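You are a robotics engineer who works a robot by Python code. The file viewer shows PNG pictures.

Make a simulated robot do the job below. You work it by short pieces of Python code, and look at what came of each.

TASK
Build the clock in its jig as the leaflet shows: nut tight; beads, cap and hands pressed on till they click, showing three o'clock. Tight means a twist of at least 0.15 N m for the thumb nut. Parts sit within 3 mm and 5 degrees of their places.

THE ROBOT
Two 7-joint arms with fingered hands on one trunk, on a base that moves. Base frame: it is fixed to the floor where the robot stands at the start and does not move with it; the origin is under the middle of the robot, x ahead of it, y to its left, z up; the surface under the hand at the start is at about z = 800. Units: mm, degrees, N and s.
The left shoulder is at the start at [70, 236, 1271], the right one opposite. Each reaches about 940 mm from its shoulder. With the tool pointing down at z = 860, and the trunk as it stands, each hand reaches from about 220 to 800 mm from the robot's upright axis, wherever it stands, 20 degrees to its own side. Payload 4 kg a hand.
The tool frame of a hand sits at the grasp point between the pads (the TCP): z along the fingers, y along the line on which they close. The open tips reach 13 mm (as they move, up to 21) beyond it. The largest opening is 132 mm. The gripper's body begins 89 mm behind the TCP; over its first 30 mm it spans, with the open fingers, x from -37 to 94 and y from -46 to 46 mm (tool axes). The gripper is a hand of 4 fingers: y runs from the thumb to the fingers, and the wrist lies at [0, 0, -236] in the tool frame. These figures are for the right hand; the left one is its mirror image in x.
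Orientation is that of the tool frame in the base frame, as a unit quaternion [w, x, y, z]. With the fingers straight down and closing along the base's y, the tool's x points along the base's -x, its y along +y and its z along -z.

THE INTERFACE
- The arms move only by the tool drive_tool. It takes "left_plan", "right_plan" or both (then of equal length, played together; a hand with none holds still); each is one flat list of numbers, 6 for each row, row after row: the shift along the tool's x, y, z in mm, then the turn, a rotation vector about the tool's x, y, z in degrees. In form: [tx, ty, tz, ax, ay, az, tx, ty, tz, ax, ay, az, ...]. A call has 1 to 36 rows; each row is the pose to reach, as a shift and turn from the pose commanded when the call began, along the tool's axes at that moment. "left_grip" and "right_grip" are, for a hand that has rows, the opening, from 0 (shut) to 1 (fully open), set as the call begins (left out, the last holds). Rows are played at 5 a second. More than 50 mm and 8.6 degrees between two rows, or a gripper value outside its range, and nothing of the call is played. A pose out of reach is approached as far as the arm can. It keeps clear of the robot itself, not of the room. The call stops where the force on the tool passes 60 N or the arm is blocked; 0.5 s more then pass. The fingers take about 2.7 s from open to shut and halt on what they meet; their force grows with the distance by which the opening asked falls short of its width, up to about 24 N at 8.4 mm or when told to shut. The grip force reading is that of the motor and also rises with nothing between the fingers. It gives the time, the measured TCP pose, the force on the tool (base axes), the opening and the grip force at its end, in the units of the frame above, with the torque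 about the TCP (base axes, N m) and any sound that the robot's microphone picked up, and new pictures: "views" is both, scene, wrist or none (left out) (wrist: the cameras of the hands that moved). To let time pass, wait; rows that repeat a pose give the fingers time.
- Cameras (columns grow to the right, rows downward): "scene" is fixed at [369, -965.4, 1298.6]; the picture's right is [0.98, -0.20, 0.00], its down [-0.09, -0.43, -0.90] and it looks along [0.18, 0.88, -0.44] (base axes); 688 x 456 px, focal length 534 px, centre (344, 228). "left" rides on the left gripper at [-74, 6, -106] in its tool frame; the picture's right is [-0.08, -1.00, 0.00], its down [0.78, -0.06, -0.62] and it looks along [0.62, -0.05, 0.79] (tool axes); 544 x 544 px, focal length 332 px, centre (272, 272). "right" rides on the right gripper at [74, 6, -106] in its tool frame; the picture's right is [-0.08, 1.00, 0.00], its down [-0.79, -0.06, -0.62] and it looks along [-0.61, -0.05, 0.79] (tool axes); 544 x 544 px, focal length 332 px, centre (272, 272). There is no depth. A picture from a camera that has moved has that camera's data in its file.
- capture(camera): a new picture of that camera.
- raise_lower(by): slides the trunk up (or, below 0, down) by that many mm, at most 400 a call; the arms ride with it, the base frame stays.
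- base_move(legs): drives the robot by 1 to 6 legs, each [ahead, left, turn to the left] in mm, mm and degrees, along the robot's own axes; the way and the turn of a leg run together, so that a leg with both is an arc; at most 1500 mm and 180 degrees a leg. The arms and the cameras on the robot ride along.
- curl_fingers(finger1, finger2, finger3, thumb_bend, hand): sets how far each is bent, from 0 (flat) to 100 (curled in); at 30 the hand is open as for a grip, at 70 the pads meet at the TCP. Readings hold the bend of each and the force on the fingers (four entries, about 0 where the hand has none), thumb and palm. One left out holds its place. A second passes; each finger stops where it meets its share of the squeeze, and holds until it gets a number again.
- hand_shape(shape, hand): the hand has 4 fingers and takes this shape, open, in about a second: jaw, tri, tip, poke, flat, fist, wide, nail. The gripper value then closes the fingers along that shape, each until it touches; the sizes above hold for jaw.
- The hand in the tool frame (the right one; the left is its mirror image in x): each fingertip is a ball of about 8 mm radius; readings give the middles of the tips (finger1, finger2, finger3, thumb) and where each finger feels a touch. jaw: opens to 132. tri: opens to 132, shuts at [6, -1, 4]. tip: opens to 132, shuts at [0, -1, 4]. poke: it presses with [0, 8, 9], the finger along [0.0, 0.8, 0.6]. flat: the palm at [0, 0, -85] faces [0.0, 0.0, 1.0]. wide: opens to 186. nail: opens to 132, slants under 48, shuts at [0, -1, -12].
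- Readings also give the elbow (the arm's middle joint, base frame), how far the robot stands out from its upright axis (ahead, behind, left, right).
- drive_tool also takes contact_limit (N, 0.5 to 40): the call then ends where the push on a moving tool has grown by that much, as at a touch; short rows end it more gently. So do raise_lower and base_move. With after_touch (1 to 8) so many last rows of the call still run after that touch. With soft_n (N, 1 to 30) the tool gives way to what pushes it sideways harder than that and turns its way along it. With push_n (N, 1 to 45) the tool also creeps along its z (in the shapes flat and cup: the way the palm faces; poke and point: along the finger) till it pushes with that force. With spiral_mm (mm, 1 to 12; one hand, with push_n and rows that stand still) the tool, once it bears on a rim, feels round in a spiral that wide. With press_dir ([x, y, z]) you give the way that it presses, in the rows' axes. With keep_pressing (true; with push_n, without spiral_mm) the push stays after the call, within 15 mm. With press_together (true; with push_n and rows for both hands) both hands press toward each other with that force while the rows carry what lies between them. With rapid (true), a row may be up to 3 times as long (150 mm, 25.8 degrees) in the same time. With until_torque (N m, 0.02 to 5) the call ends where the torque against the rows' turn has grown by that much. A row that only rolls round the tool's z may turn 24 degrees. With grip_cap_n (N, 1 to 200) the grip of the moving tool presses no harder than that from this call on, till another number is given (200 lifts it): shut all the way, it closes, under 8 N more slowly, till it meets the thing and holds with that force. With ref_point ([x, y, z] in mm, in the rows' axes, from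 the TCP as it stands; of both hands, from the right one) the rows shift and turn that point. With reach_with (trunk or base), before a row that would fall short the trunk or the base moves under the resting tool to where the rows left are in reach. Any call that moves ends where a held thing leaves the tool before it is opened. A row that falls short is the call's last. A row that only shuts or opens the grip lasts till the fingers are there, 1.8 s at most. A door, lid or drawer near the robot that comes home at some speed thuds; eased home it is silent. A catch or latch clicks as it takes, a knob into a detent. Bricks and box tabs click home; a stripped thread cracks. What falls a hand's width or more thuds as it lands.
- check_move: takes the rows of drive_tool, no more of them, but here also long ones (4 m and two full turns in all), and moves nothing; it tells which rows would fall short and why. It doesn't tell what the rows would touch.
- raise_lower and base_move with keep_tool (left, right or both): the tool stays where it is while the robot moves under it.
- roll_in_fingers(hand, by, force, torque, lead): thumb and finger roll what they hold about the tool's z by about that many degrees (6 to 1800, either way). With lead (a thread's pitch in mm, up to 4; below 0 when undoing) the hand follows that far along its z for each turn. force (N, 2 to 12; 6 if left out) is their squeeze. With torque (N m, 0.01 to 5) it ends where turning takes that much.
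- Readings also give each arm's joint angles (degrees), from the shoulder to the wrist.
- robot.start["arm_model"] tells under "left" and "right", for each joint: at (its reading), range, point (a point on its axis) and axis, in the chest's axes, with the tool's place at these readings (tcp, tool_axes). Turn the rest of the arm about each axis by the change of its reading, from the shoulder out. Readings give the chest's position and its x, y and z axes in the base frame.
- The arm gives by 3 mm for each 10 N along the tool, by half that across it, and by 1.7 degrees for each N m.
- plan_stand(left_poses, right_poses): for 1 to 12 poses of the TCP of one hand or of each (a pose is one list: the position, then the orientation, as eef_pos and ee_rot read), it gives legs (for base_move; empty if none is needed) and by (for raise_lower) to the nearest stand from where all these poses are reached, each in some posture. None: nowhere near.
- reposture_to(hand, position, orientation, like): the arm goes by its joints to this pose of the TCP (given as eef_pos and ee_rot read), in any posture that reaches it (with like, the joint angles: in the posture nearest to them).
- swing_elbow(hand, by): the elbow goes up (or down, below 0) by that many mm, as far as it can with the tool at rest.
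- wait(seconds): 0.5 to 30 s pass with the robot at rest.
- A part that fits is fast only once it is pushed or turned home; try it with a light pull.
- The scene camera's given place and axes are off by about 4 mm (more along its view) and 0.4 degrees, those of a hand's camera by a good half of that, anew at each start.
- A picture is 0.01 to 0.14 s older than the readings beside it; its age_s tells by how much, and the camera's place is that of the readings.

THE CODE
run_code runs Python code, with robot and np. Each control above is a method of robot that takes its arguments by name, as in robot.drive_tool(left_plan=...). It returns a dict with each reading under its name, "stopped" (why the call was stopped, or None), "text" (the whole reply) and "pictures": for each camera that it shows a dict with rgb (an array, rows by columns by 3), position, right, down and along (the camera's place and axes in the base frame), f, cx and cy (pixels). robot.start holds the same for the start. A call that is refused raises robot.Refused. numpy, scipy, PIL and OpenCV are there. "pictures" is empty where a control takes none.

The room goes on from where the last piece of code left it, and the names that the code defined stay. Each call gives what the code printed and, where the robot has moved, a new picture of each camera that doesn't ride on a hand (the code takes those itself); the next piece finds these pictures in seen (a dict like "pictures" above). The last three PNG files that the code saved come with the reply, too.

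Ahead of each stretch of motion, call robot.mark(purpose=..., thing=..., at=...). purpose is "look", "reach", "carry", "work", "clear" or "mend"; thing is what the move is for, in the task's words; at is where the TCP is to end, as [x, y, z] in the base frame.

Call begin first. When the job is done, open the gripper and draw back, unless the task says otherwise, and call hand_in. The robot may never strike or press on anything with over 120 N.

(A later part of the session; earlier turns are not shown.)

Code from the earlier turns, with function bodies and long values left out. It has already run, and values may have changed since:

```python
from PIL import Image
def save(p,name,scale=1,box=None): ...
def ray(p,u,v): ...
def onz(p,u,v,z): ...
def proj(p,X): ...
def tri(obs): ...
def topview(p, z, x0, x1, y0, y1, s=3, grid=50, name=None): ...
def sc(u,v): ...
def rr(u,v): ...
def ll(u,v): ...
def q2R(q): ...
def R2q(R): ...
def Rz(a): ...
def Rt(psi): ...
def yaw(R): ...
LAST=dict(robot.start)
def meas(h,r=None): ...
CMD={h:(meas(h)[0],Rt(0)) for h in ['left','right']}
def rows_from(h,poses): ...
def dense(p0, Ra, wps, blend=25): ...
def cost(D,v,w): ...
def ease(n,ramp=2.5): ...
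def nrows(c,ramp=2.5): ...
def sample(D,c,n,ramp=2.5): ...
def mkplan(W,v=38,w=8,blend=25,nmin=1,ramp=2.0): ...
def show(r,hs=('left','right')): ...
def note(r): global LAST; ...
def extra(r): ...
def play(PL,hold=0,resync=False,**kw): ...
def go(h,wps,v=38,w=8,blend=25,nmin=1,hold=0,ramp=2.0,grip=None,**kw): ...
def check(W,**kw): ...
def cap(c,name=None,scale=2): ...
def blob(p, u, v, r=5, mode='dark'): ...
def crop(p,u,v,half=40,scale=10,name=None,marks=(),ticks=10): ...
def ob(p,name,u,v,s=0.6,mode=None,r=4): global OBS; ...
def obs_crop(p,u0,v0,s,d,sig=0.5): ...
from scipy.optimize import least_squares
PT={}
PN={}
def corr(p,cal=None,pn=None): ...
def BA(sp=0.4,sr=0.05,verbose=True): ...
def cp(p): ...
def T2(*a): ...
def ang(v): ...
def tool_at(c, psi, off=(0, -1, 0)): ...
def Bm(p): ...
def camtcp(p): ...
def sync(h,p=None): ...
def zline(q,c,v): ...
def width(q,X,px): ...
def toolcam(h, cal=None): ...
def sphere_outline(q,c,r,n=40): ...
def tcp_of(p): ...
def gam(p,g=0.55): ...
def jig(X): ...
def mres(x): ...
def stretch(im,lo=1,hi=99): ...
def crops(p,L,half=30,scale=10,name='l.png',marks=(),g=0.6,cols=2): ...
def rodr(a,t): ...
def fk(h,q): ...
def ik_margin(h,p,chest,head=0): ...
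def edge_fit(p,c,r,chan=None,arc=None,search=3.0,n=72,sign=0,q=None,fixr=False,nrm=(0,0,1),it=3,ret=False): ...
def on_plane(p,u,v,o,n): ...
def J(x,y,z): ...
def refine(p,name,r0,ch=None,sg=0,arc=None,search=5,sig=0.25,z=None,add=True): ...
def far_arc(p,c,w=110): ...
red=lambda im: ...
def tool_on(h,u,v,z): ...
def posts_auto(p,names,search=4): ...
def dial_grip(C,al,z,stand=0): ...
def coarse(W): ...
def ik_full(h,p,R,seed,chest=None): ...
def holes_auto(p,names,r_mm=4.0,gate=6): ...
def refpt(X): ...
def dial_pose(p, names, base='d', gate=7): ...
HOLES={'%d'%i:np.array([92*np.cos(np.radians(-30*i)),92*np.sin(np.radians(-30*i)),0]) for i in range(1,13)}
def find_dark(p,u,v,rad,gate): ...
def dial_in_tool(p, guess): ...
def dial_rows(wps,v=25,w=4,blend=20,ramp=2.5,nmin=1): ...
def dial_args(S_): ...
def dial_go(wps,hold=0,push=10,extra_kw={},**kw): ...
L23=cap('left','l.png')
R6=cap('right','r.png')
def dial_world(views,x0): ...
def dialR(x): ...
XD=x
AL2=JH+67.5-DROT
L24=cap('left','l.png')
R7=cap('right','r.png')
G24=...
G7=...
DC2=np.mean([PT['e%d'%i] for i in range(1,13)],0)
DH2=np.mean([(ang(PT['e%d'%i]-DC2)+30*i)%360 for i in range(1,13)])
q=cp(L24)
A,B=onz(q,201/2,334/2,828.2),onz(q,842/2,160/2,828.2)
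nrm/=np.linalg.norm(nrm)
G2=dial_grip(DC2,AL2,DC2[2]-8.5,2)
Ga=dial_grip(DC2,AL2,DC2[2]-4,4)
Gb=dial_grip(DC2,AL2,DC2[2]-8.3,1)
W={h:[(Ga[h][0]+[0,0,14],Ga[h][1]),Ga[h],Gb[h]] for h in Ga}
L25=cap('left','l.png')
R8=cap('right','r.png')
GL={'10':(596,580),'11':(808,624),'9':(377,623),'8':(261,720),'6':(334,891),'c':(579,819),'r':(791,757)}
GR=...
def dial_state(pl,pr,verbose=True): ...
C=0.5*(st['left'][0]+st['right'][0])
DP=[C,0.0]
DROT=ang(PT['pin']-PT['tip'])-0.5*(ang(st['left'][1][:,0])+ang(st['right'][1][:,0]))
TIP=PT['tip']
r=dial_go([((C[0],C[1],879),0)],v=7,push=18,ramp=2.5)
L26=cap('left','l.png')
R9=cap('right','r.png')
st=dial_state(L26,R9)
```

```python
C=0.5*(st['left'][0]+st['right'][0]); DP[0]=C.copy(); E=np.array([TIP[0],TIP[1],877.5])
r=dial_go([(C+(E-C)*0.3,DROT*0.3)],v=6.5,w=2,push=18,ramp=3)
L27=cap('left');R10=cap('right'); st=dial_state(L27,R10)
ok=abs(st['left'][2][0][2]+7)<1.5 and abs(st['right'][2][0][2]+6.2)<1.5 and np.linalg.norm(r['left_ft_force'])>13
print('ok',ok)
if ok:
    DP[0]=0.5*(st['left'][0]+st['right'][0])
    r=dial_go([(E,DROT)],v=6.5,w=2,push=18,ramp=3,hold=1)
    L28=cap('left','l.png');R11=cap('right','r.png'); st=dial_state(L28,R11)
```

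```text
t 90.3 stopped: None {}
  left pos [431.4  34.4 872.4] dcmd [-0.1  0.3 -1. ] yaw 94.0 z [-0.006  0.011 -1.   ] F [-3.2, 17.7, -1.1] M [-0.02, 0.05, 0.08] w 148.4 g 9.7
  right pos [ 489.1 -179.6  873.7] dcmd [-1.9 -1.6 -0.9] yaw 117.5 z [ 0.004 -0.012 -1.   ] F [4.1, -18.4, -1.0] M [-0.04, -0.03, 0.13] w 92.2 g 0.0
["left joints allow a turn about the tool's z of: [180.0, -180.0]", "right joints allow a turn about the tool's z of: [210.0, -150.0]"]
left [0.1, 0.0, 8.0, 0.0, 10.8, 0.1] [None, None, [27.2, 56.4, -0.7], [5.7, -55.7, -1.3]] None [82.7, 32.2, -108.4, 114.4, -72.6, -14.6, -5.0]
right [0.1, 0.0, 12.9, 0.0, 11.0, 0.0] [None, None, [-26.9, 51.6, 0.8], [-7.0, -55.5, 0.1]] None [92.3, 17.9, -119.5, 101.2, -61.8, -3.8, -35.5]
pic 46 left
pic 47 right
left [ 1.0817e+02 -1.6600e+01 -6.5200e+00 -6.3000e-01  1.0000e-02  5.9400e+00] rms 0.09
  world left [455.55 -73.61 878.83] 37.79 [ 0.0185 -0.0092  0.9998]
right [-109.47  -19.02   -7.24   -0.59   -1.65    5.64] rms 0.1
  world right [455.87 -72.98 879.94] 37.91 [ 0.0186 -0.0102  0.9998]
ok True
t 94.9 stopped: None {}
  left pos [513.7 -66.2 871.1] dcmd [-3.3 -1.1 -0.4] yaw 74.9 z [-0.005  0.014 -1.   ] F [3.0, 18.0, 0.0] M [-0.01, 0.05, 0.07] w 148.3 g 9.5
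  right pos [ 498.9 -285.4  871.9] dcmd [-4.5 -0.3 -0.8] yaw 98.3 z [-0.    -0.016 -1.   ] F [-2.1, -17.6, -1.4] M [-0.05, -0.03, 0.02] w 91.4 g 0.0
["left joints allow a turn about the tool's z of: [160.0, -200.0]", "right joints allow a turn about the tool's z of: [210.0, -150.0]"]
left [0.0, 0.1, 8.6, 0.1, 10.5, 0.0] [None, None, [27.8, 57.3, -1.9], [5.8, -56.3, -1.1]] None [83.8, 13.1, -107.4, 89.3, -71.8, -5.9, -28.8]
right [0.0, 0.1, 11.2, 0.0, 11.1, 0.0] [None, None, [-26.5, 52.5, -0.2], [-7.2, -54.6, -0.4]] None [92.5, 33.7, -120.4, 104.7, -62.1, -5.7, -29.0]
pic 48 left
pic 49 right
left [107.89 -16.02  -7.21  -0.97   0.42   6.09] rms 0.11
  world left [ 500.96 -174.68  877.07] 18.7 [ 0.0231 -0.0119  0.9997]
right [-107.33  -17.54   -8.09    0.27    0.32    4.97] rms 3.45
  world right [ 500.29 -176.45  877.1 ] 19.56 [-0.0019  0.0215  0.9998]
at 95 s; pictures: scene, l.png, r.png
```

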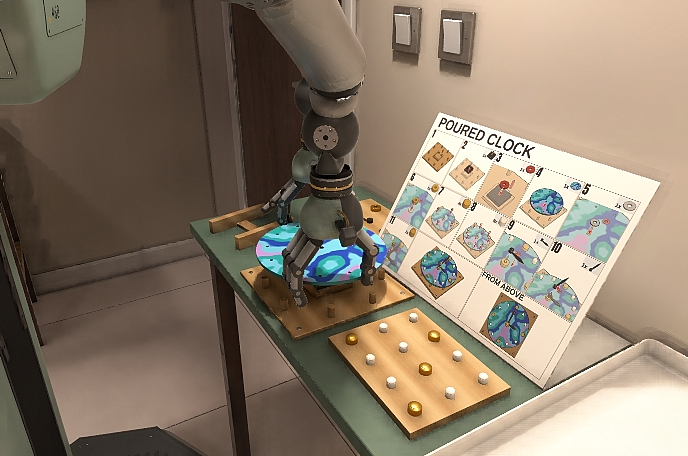

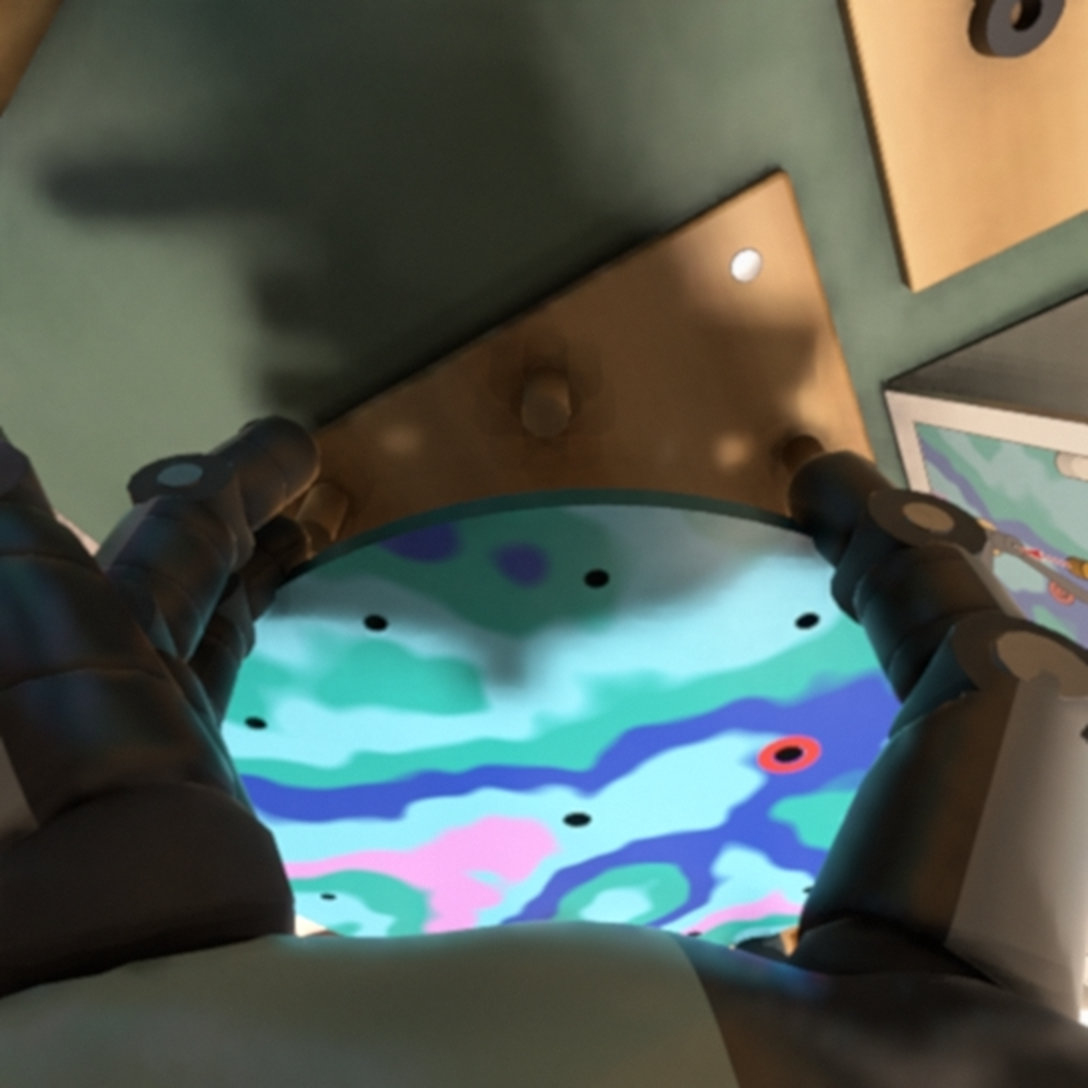

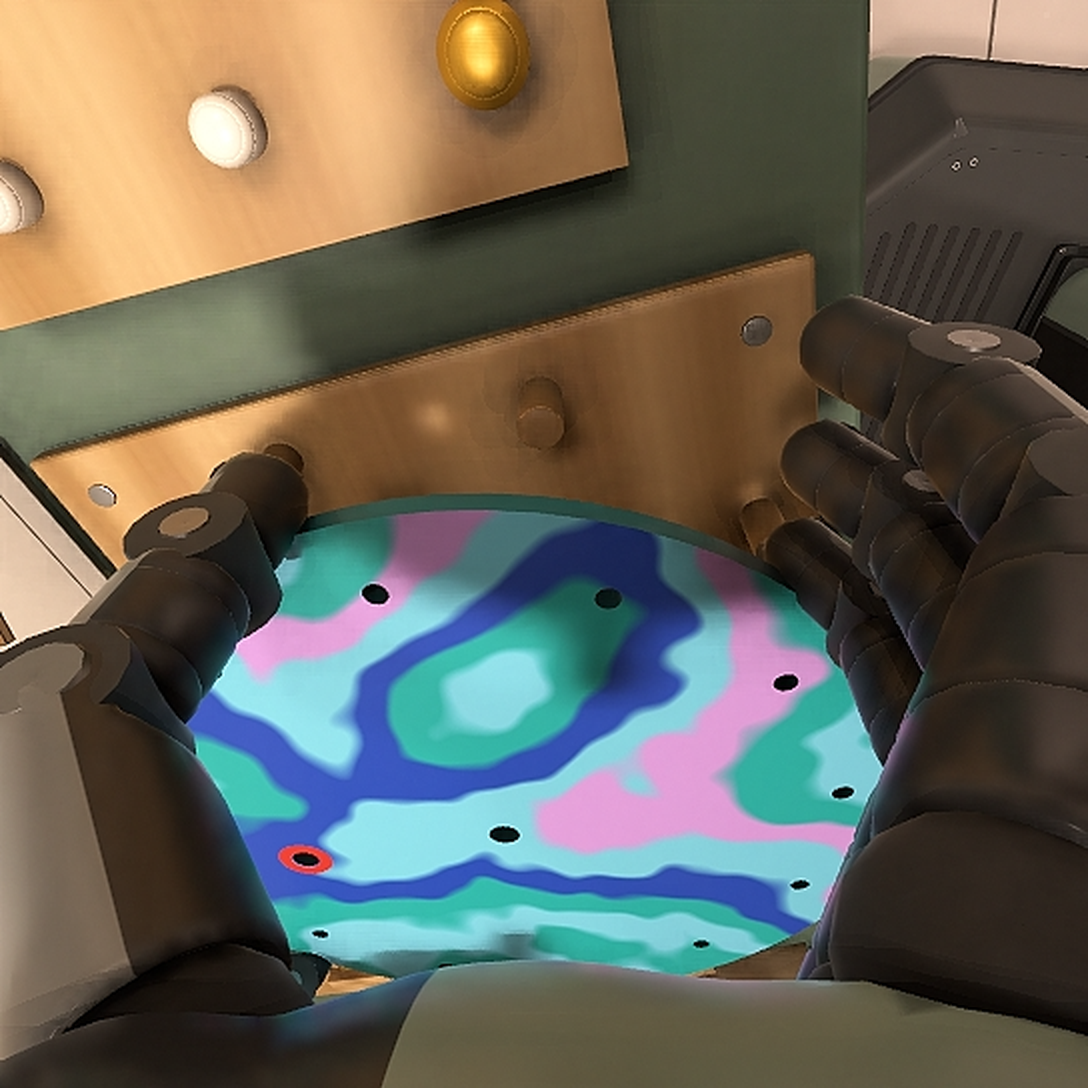

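```python
GL={'10':(596,578),'11':(807,621),'9':(375,622),'8':(255,723),'6':(328,896),'c':(577,819),'r':(789,754)}
GR={'4':(608,598),'3':(375,594),'5':(786,682),'6':(843,792),'7':(800,884),'8':(701,943),'11':(320,934),'c':(504,834),'r':(305,859)}
def joint_dial(views,x0,skip=()):
    # views: (pic, hole guesses, {feature:(u,v) in 2x px})
    H=[];F=[]
    for k,(p,G,FF) in enumerate(views):
        for n,(u,v) in G.items():
            if n in skip: continue
            H.append((k,n,np.array(find_dark(p,u/2,v/2,8 if n in('c','r') or v<690 else 5,3))))
        for n,(u,v) in FF.items(): F.append((k,n,np.array([u/2,v/2])))
    def f(x):
        R=dialR(x); qs=[corr(p,None,x[6+6*k:12+6*k]) for k,(p,_,_) in enumerate(views)]
        out=[(proj(qs[k],x[:3]+R@HOLES[n])-uv)/0.2 for k,n,uv in H]+[(proj(qs[k],PT[n])-uv)/0.6 for k,n,uv in F]
        out+=[x[6+6*k:12+6*k]/np.array([.6,.6,.6,.06,.06,.06]) for k in range(len(views))]
        return np.concatenate(out)
    so=least_squares(f,np.r_[x0,np.zeros(6*len(views))],loss='soft_l1',f_scale=2); x=so.x
    sd=np.sqrt(np.diag(np.linalg.inv(so.jac.T@so.jac)))
    for k,(p,_,_) in enumerate(views): PN[p['id']]=x[6+6*k:12+6*k]
    print('dial',x[:6].round(2),'sd',sd[:6].round(2),'chi',round(2*so.cost,1),len(so.fun)-len(x),'feat res',(so.fun[2*len(H):2*len(H)+2*len(F)]*0.6).round(1))
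    return x[:6]
crops(L28,[(373,132),(272,207),(456,146),(505,12)],20,14,'l.png'); crops(R11,[(378,165),(270,213),(51,247),(404,127)],20,14,'r.png')
x=joint_dial([(L28,GL,dict(sFL=(746,265),p7=(546,413),tB=(913,293))),(R11,GR,dict(sNR=(757,331),p3=(541,427),sFR=(102,495)))],[501,-175,877,0,0,19]); XD=x
```

```text
dial [ 5.0109e+02 -1.7475e+02  8.7766e+02  7.9000e-01  1.4400e+00  1.8720e+01] sd [0.14 0.15 0.26 0.06 0.06 0.04] chi 23.0 38 feat res [ 0.3 -0.2 -0.4  1.   0.4  0.1  0.4 -0.2 -0.2 -0.1  0.2  0.5]
at 95 s; pictures: l.png, r.png
```

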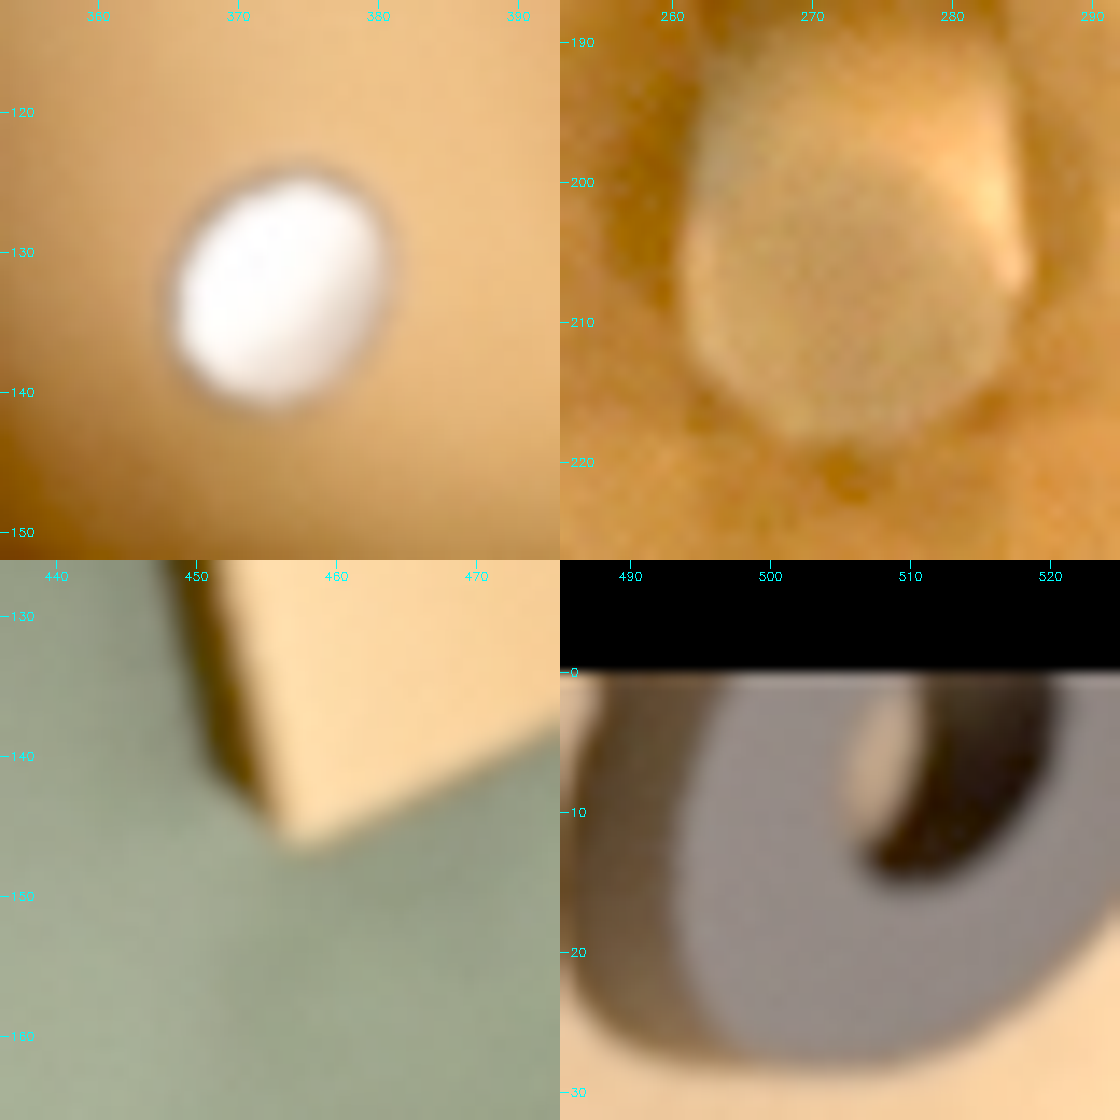

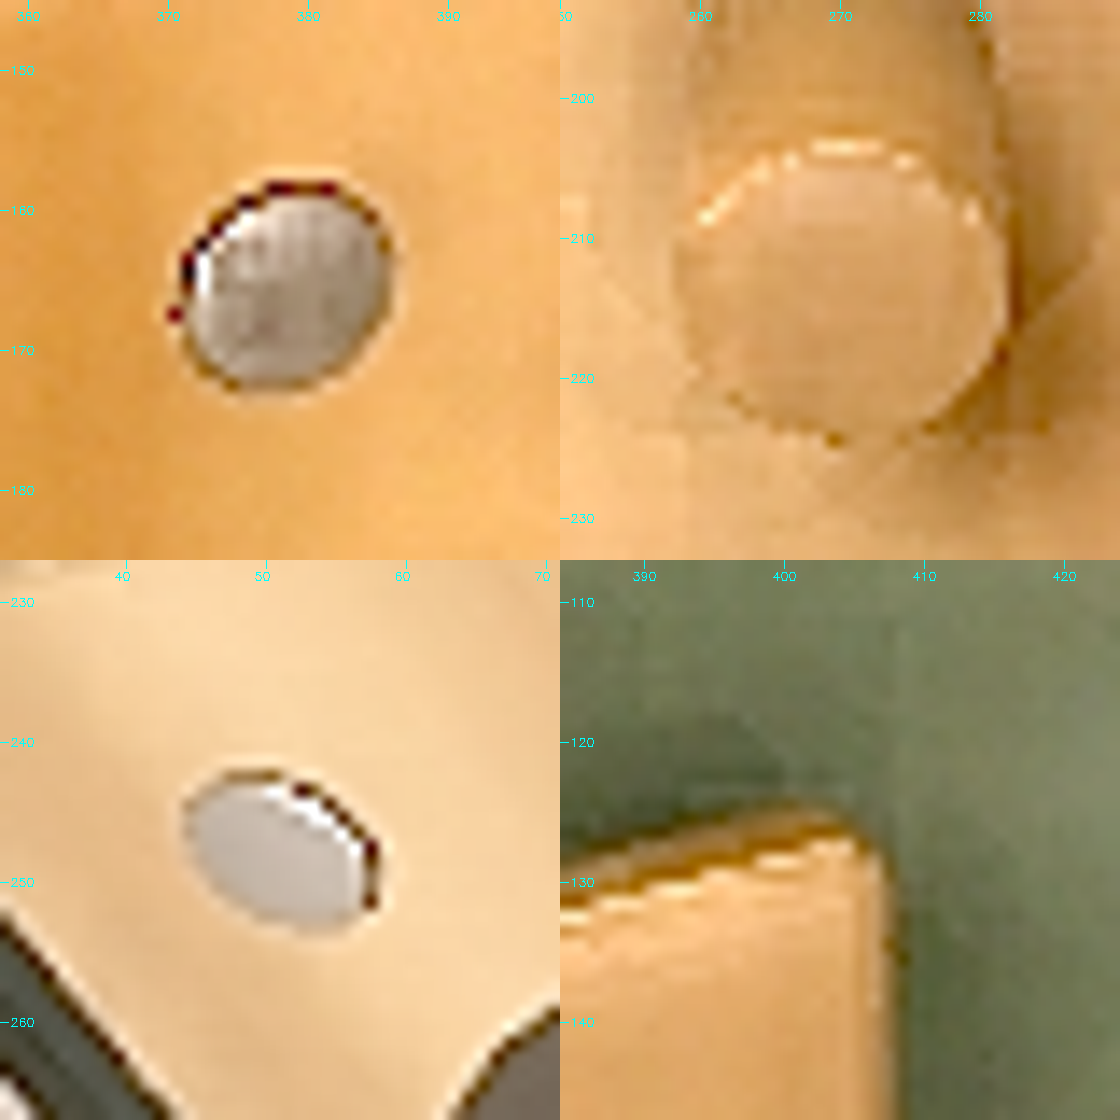

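```python
def dial_rows(wps,v=25,w=4,blend=20,ramp=2.5,nmin=1):
    C0=DP[0]; D=dense(C0,np.eye(3),[(c,Rz(a-DP[1]) if np.isscalar(a) else a) for c,a in wps],blend); c=cost(D,v,w)
    return sample(D,c,max(nmin,nrows(c[-1],ramp)),ramp)
for h,p in (('left',L28),('right',R11)): CMD[h]=(tcp_of(p)[0],CMD[h][1])
DP=[XD[:3].copy(),0.0]; HT=18.95
Q=Rz(HT)@dialR(XD).T
r=dial_go([((TIP[0],TIP[1],874),Q),((TIP[0],TIP[1],859.5),Q)],v=3,w=0.6,blend=2,push=18,ramp=2,hold=1)
L29=cap('left','l.png');R12=cap('right','r.png')
```

```text
t 97.5 stopped: None {}
  left pos [517.2 -66.6 852.8] dcmd [ 0.7 -0.5  0.2] yaw 74.8 z [ 0.025 -0.003 -1.   ] F [1.4, 18.4, -1.0] M [-0.03, 0.04, -0.03] w 148.4 g 9.3
  right pos [ 500.4 -285.7  856. ] dcmd [-1.8  0.3  1. ] yaw 98.0 z [ 0.026 -0.031 -0.999] F [-1.3, -17.7, -1.4] M [0.0, -0.06, 0.01] w 92.4 g 0.0
["left joints allow a turn about the tool's z of: [160.0, -210.0]", "right joints allow a turn about the tool's z of: [210.0, -150.0]"]
left [0.0, 0.0, 8.9, 0.0, 9.9, 0.0] [None, None, [27.3, 57.2, -2.3], [6.5, -56.4, -0.7]] None [82.0, 13.5, -108.5, 88.6, -68.8, -8.9, -30.2]
right [0.0, 0.0, 10.2, 0.0, 10.2, 0.0] [None, None, [-26.6, 51.6, -0.1], [-6.9, -54.3, -0.2]] None [90.6, 32.7, -121.1, 103.6, -61.0, -8.6, -28.7]
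pic 50 left
pic 51 right
at 98 s; pictures: scene, l.png, r.png
```

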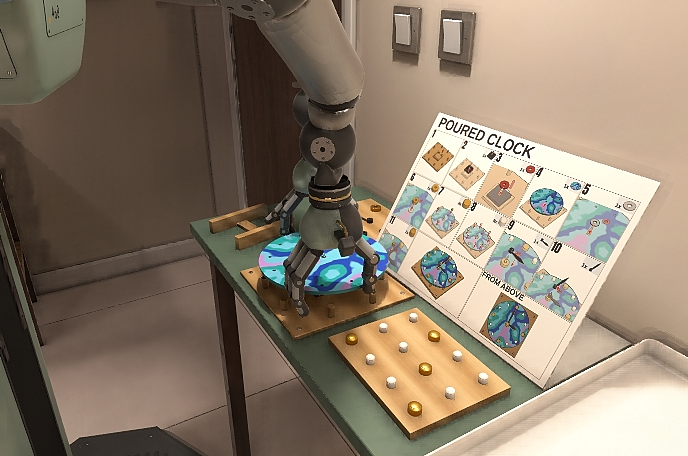

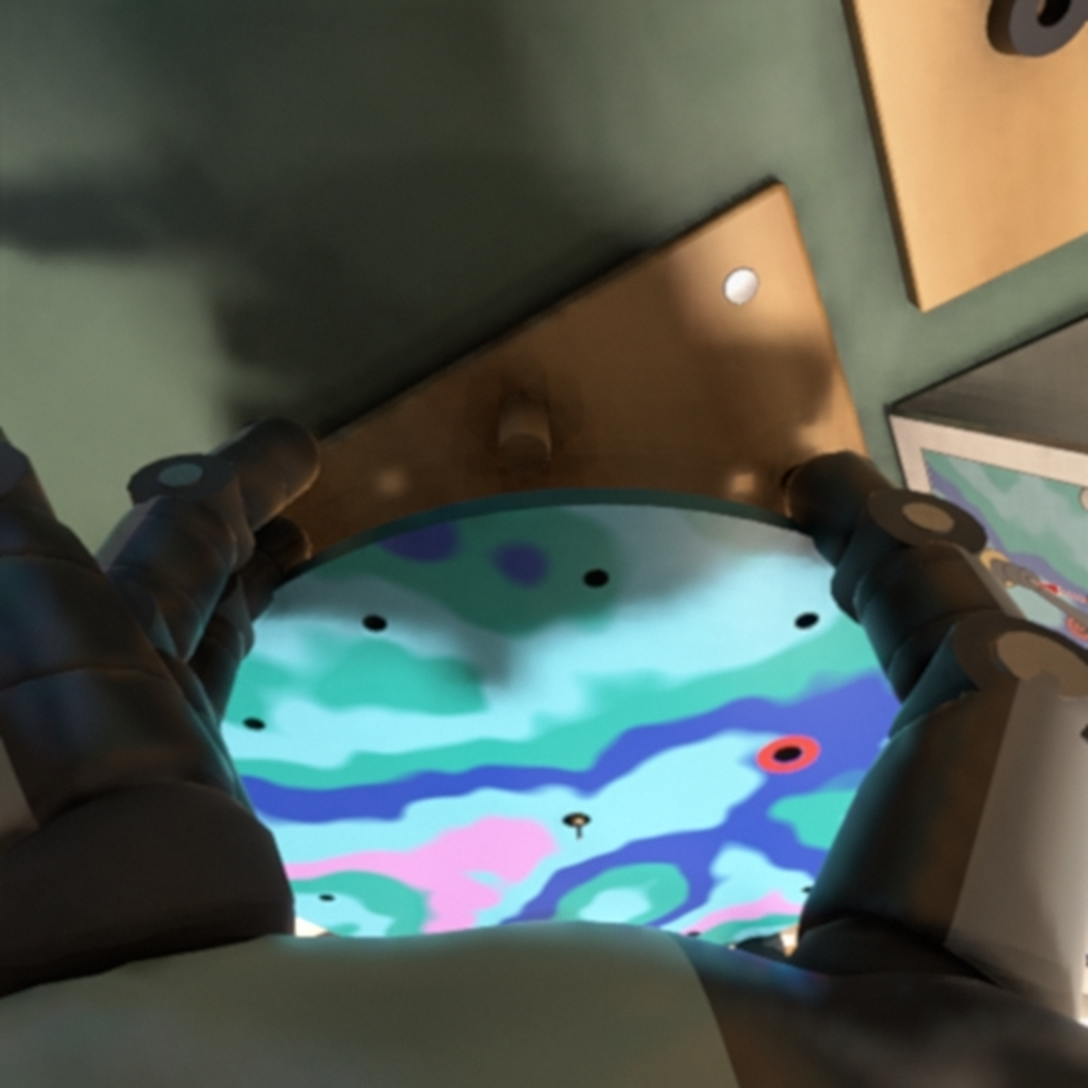

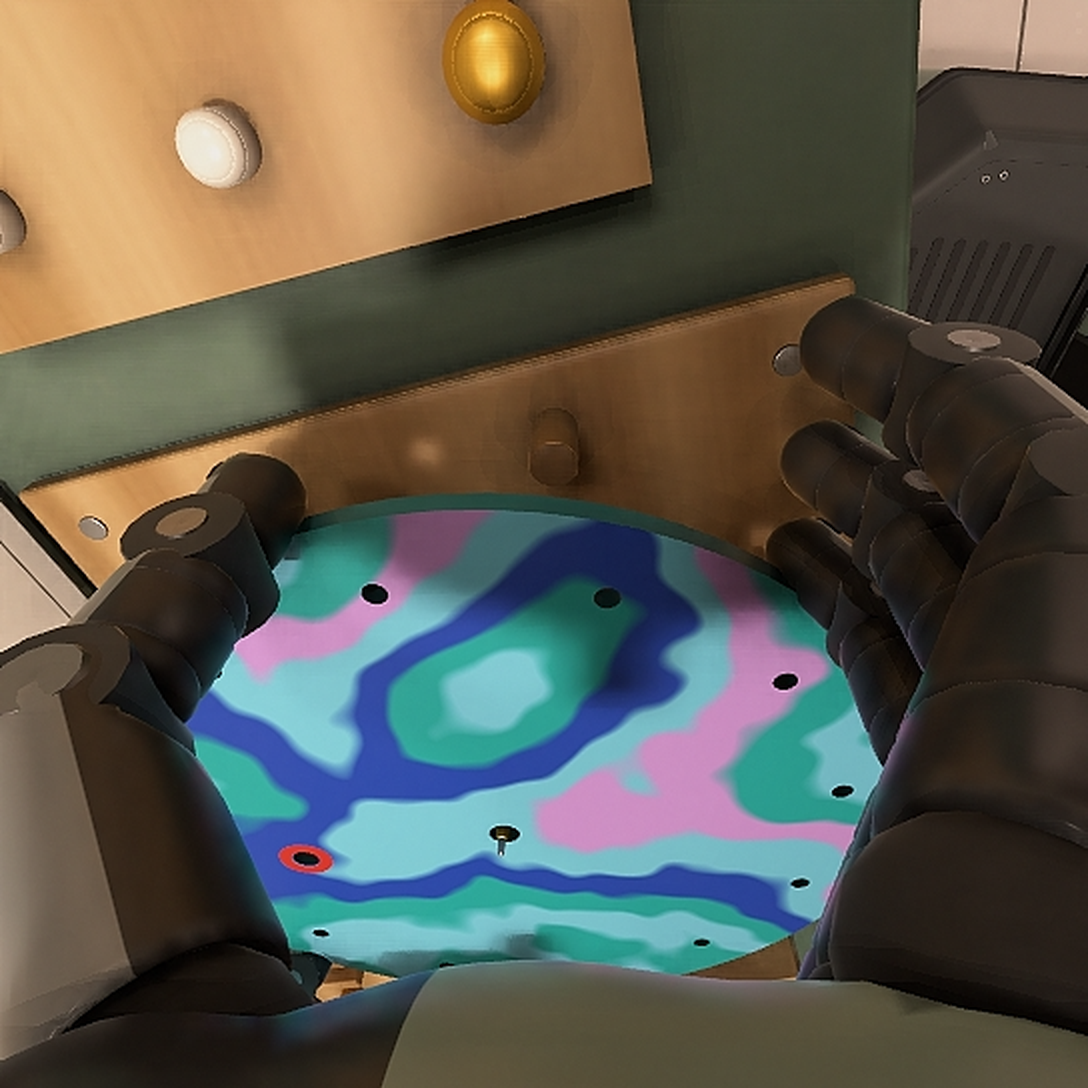

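```python
a=crop(L29,289,413,15,20);b=crop(R12,251,420,15,20); Image.fromarray(np.hstack([a,b])).save('l.png')
x=joint_dial([(L29,GL,dict(sFL=(741,286),tB=(921,313),p7=(525,453),tip=(579.5,835.5))),(R12,GR,dict(p3=(554,464),sFR=(93,528),sNR=(790,360),tip=(501.5,852.5)))],[504,-175,859,0,0,19],skip=('c',)); XD=x
print(TIP)
```

```text
dial [ 5.0400e+02 -1.7502e+02  8.5967e+02 -1.2000e-01 -1.7000e-01  1.8370e+01] sd [0.12 0.14 0.18 0.06 0.05 0.04] chi 20.8 38 feat res [ 0.1 -0.3  0.5 -0.  -0.4  0.3 -0.2  0.8 -0.3 -0.6  0.4  0.   0.3 -0.3
 -0.3  0.2]
[ 504.52300652 -174.56311998  865.00637722]
at 98 s; pictures: l.png
```

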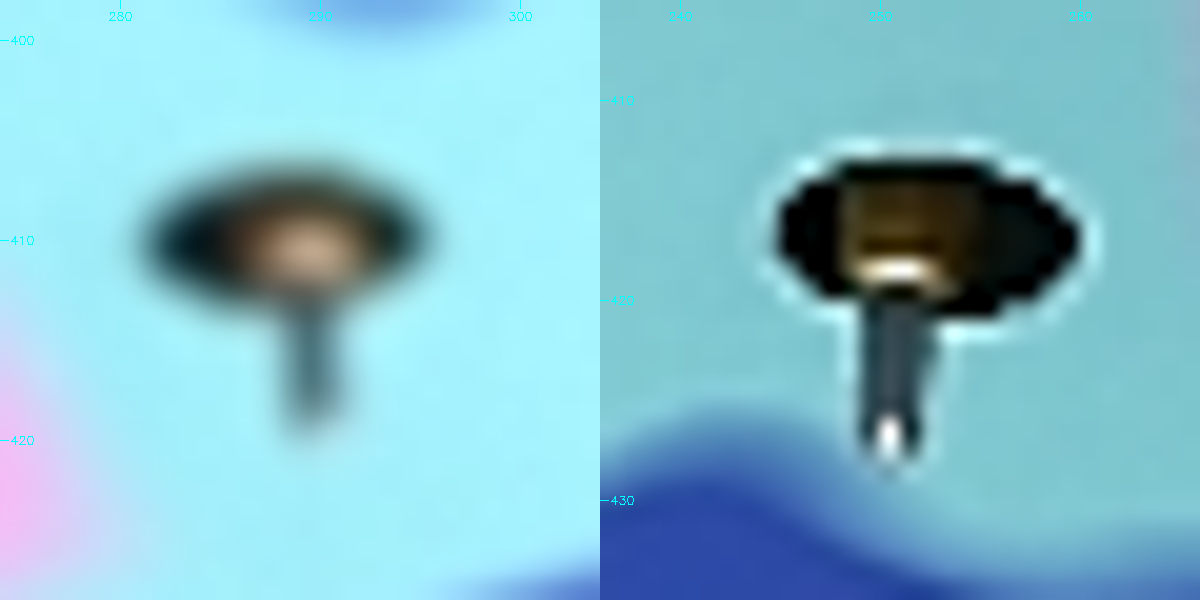

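```python
for h,p in (('left',L29),('right',R12)): CMD[h]=(tcp_of(p)[0],CMD[h][1])
DP=[XD[:3].copy(),0.0]
Q=Rz(HT-XD[5])
try:
    r=dial_go([((TIP[0]+0.1,TIP[1],856.5),Q),((TIP[0]+0.1,TIP[1],842),Q)],v=2.2,w=0.4,blend=2,push=18,ramp=2,extra_kw=dict(contact_limit=7))
except robot.Refused as e: print('refused',e)
L30=cap('left','l.png');R13=cap('right','r.png')
```

```text
t 100.2 stopped: None {}
  left pos [516.2 -66.1 834.2] dcmd [-0.5  0.1 -0.8] yaw 75.5 z [ 0.027 -0.002 -1.   ] F [1.2, 17.7, -1.3] M [0.03, 0.06, 0.08] w 148.4 g 9.2
  right pos [ 503.  -285.8  837.1] dcmd [ 1.   0.1 -0.6] yaw 98.6 z [ 0.024 -0.031 -0.999] F [-1.9, -18.2, -0.7] M [-0.01, -0.08, 0.0] w 92.4 g 0.0
["left joints allow a turn about the tool's z of: [160.0, -210.0]", "right joints allow a turn about the tool's z of: [210.0, -150.0]"]
left [0.1, 0.0, 8.2, 0.0, 10.3, 0.1] [None, None, [26.9, 57.9, -3.5], [6.0, -55.9, -0.7]] None [80.3, 12.9, -109.4, 86.5, -67.3, -9.8, -31.0]
right [0.1, 0.1, 9.8, 0.1, 9.7, 0.1] [None, None, [-27.2, 53.5, -0.8], [-7.1, -54.2, -0.3]] None [88.6, 31.6, -121.6, 100.8, -59.4, -9.2, -30.9]
pic 52 left
pic 53 right
at 100 s; pictures: scene, l.png, r.png
```

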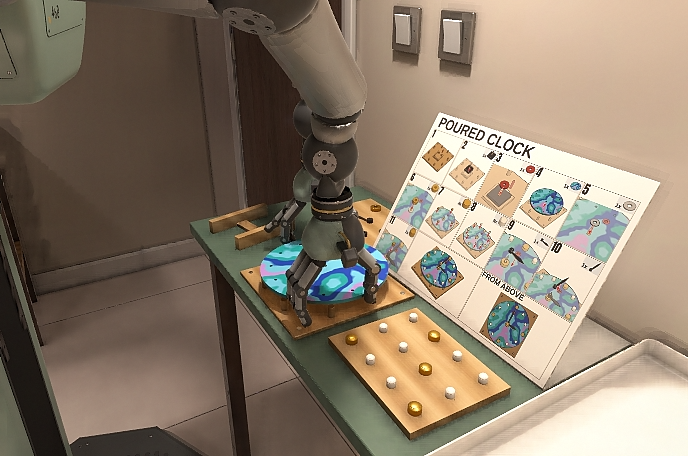

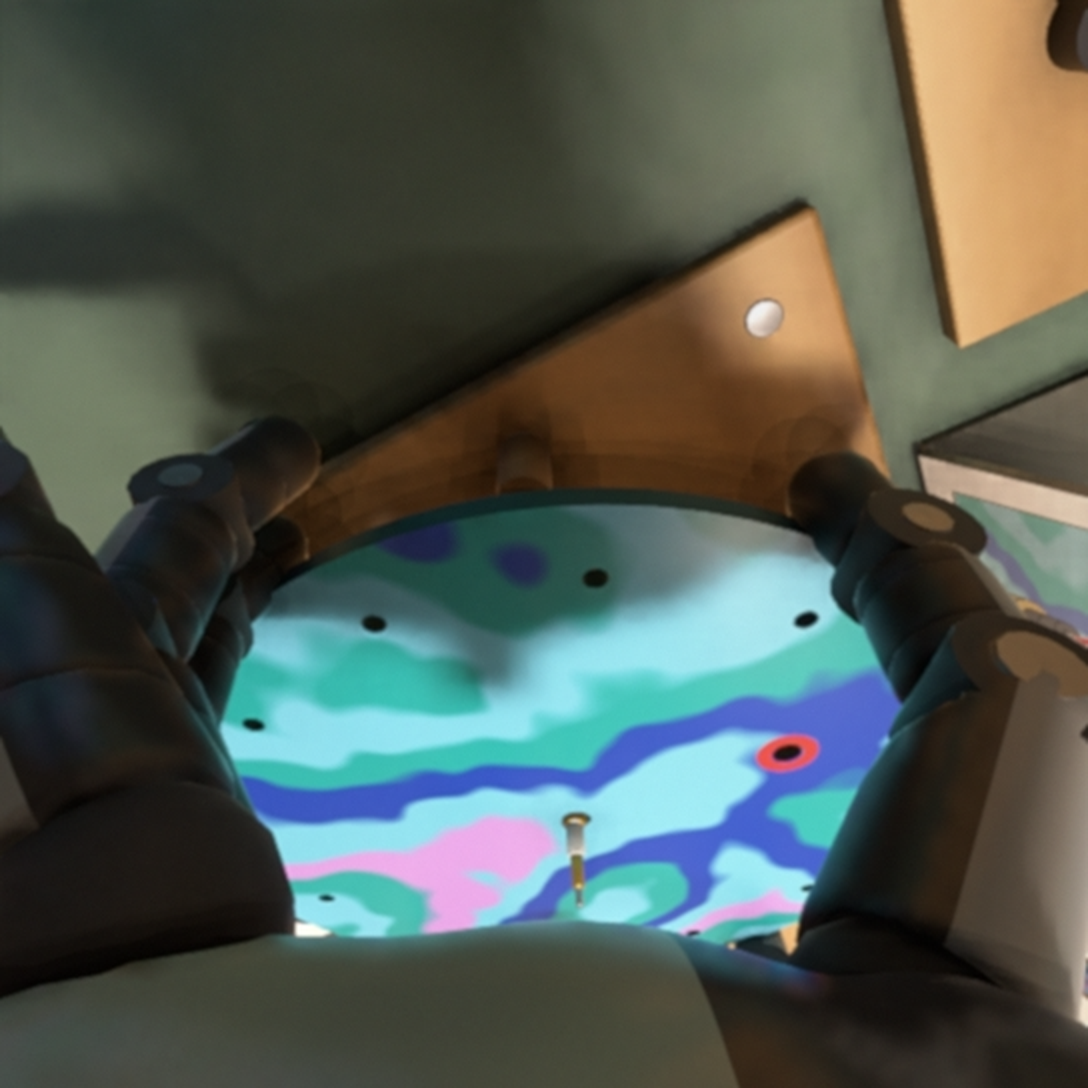

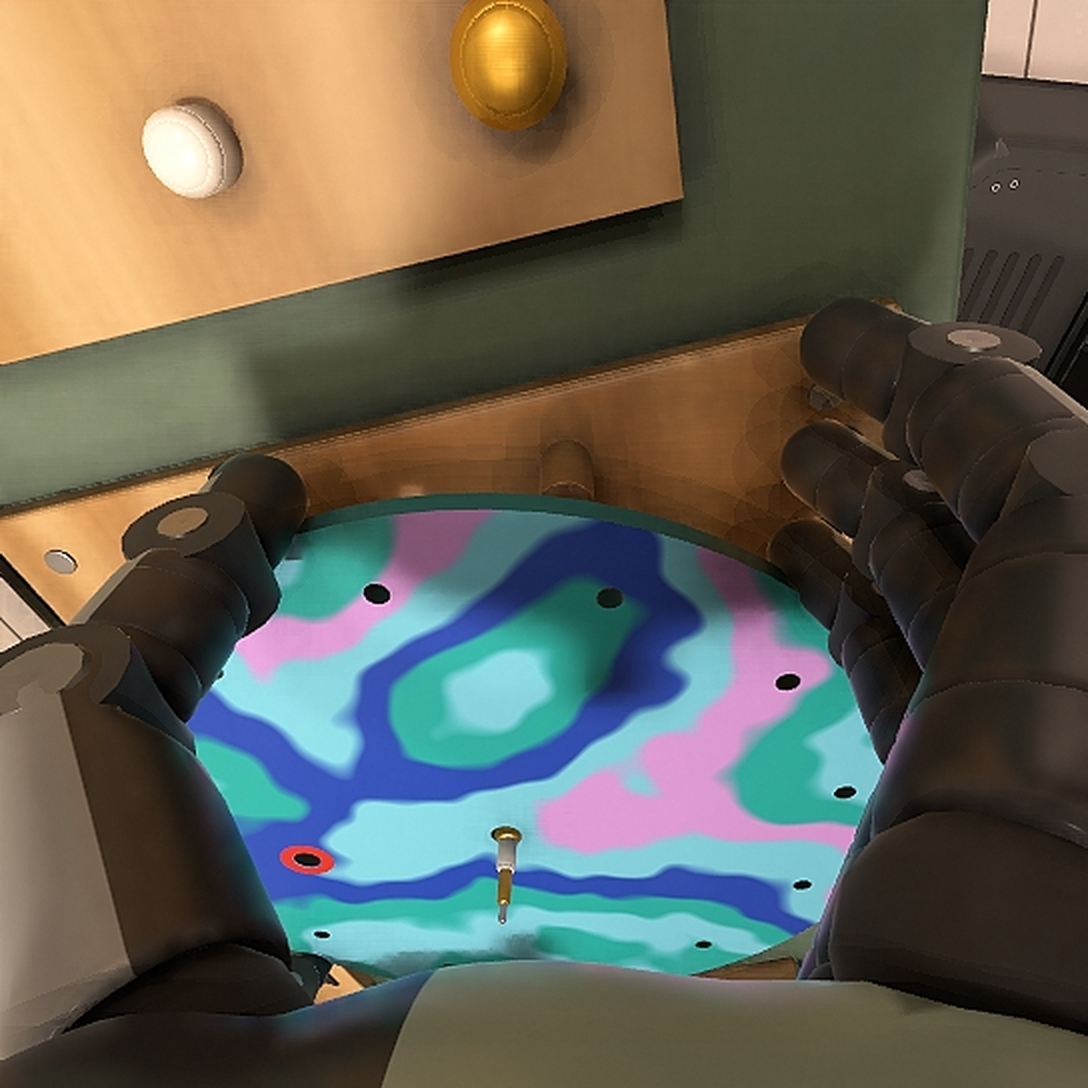

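```python
x=joint_dial([(L30,GL,dict(sFL=(764,317),tB=(959,349),tip=(579.5,904))),(R13,GR,dict(sFR=(62,562),tip=(503,919)))],[504,-175,842,0,0,19],skip=('c',)); XD=x
print('ring hole vs pin',(XD[:3]+dialR(XD)@HOLES['r']-PT['pin']).round(2))
for h,p in (('left',L30),('right',R13)): CMD[h]=(tcp_of(p)[0],CMD[h][1])
DP=[XD[:3].copy(),0.0]; Q=Rz(HT-XD[5])
r=dial_go([((XD[0],XD[1],840.5),Q),((XD[0],XD[1],831.8),Q)],v=1.5,w=0.4,blend=1,push=18,ramp=1.5,extra_kw=dict(contact_limit=6))
L31=cap('left','l.png');R14=cap('right','r.png')
```

```text
dial [ 5.0541e+02 -1.7442e+02  8.4207e+02  9.0000e-02  1.2000e-01  1.9090e+01] sd [0.14 0.17 0.18 0.06 0.05 0.05] chi 23.9 32 feat res [-0.   0.4  0.3  0.1 -0.6 -0.3 -0.4 -0.   0.3  0.5]
ring hole vs pin [1.43 0.44 8.2 ]
t 102.3 stopped: None {}
  left pos [517.1 -65.7 826.9] dcmd [-0.5  0.6  2.1] yaw 75.5 z [ 0.026 -0.    -1.   ] F [0.5, 18.4, 0.9] M [-0.04, 0.02, 0.04] w 148.4 g 9.3
  right pos [ 502.4 -286.   828.8] dcmd [-0.9 -0.3  1.7] yaw 98.6 z [ 0.024 -0.031 -0.999] F [-0.9, -18.5, 1.1] M [0.01, 0.0, 0.0] w 92.2 g 0.0
["left joints allow a turn about the tool's z of: [160.0, -210.0]", "right joints allow a turn about the tool's z of: [210.0, -150.0]"]
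left [0.0, 0.0, 8.7, 0.0, 10.1, 0.0] [None, None, [28.0, 58.7, -3.7], [6.3, -56.0, -0.1]] None [79.4, 12.6, -109.9, 85.5, -66.4, -10.3, -31.7]
right [0.0, 0.0, 9.1, 0.0, 10.6, 0.0] [None, None, [-26.9, 52.7, -0.6], [-7.2, -55.1, -0.7]] None [87.4, 31.3, -121.9, 99.8, -58.5, -9.7, -31.5]
pic 54 left
pic 55 right
at 102 s; pictures: scene, l.png, r.png
```

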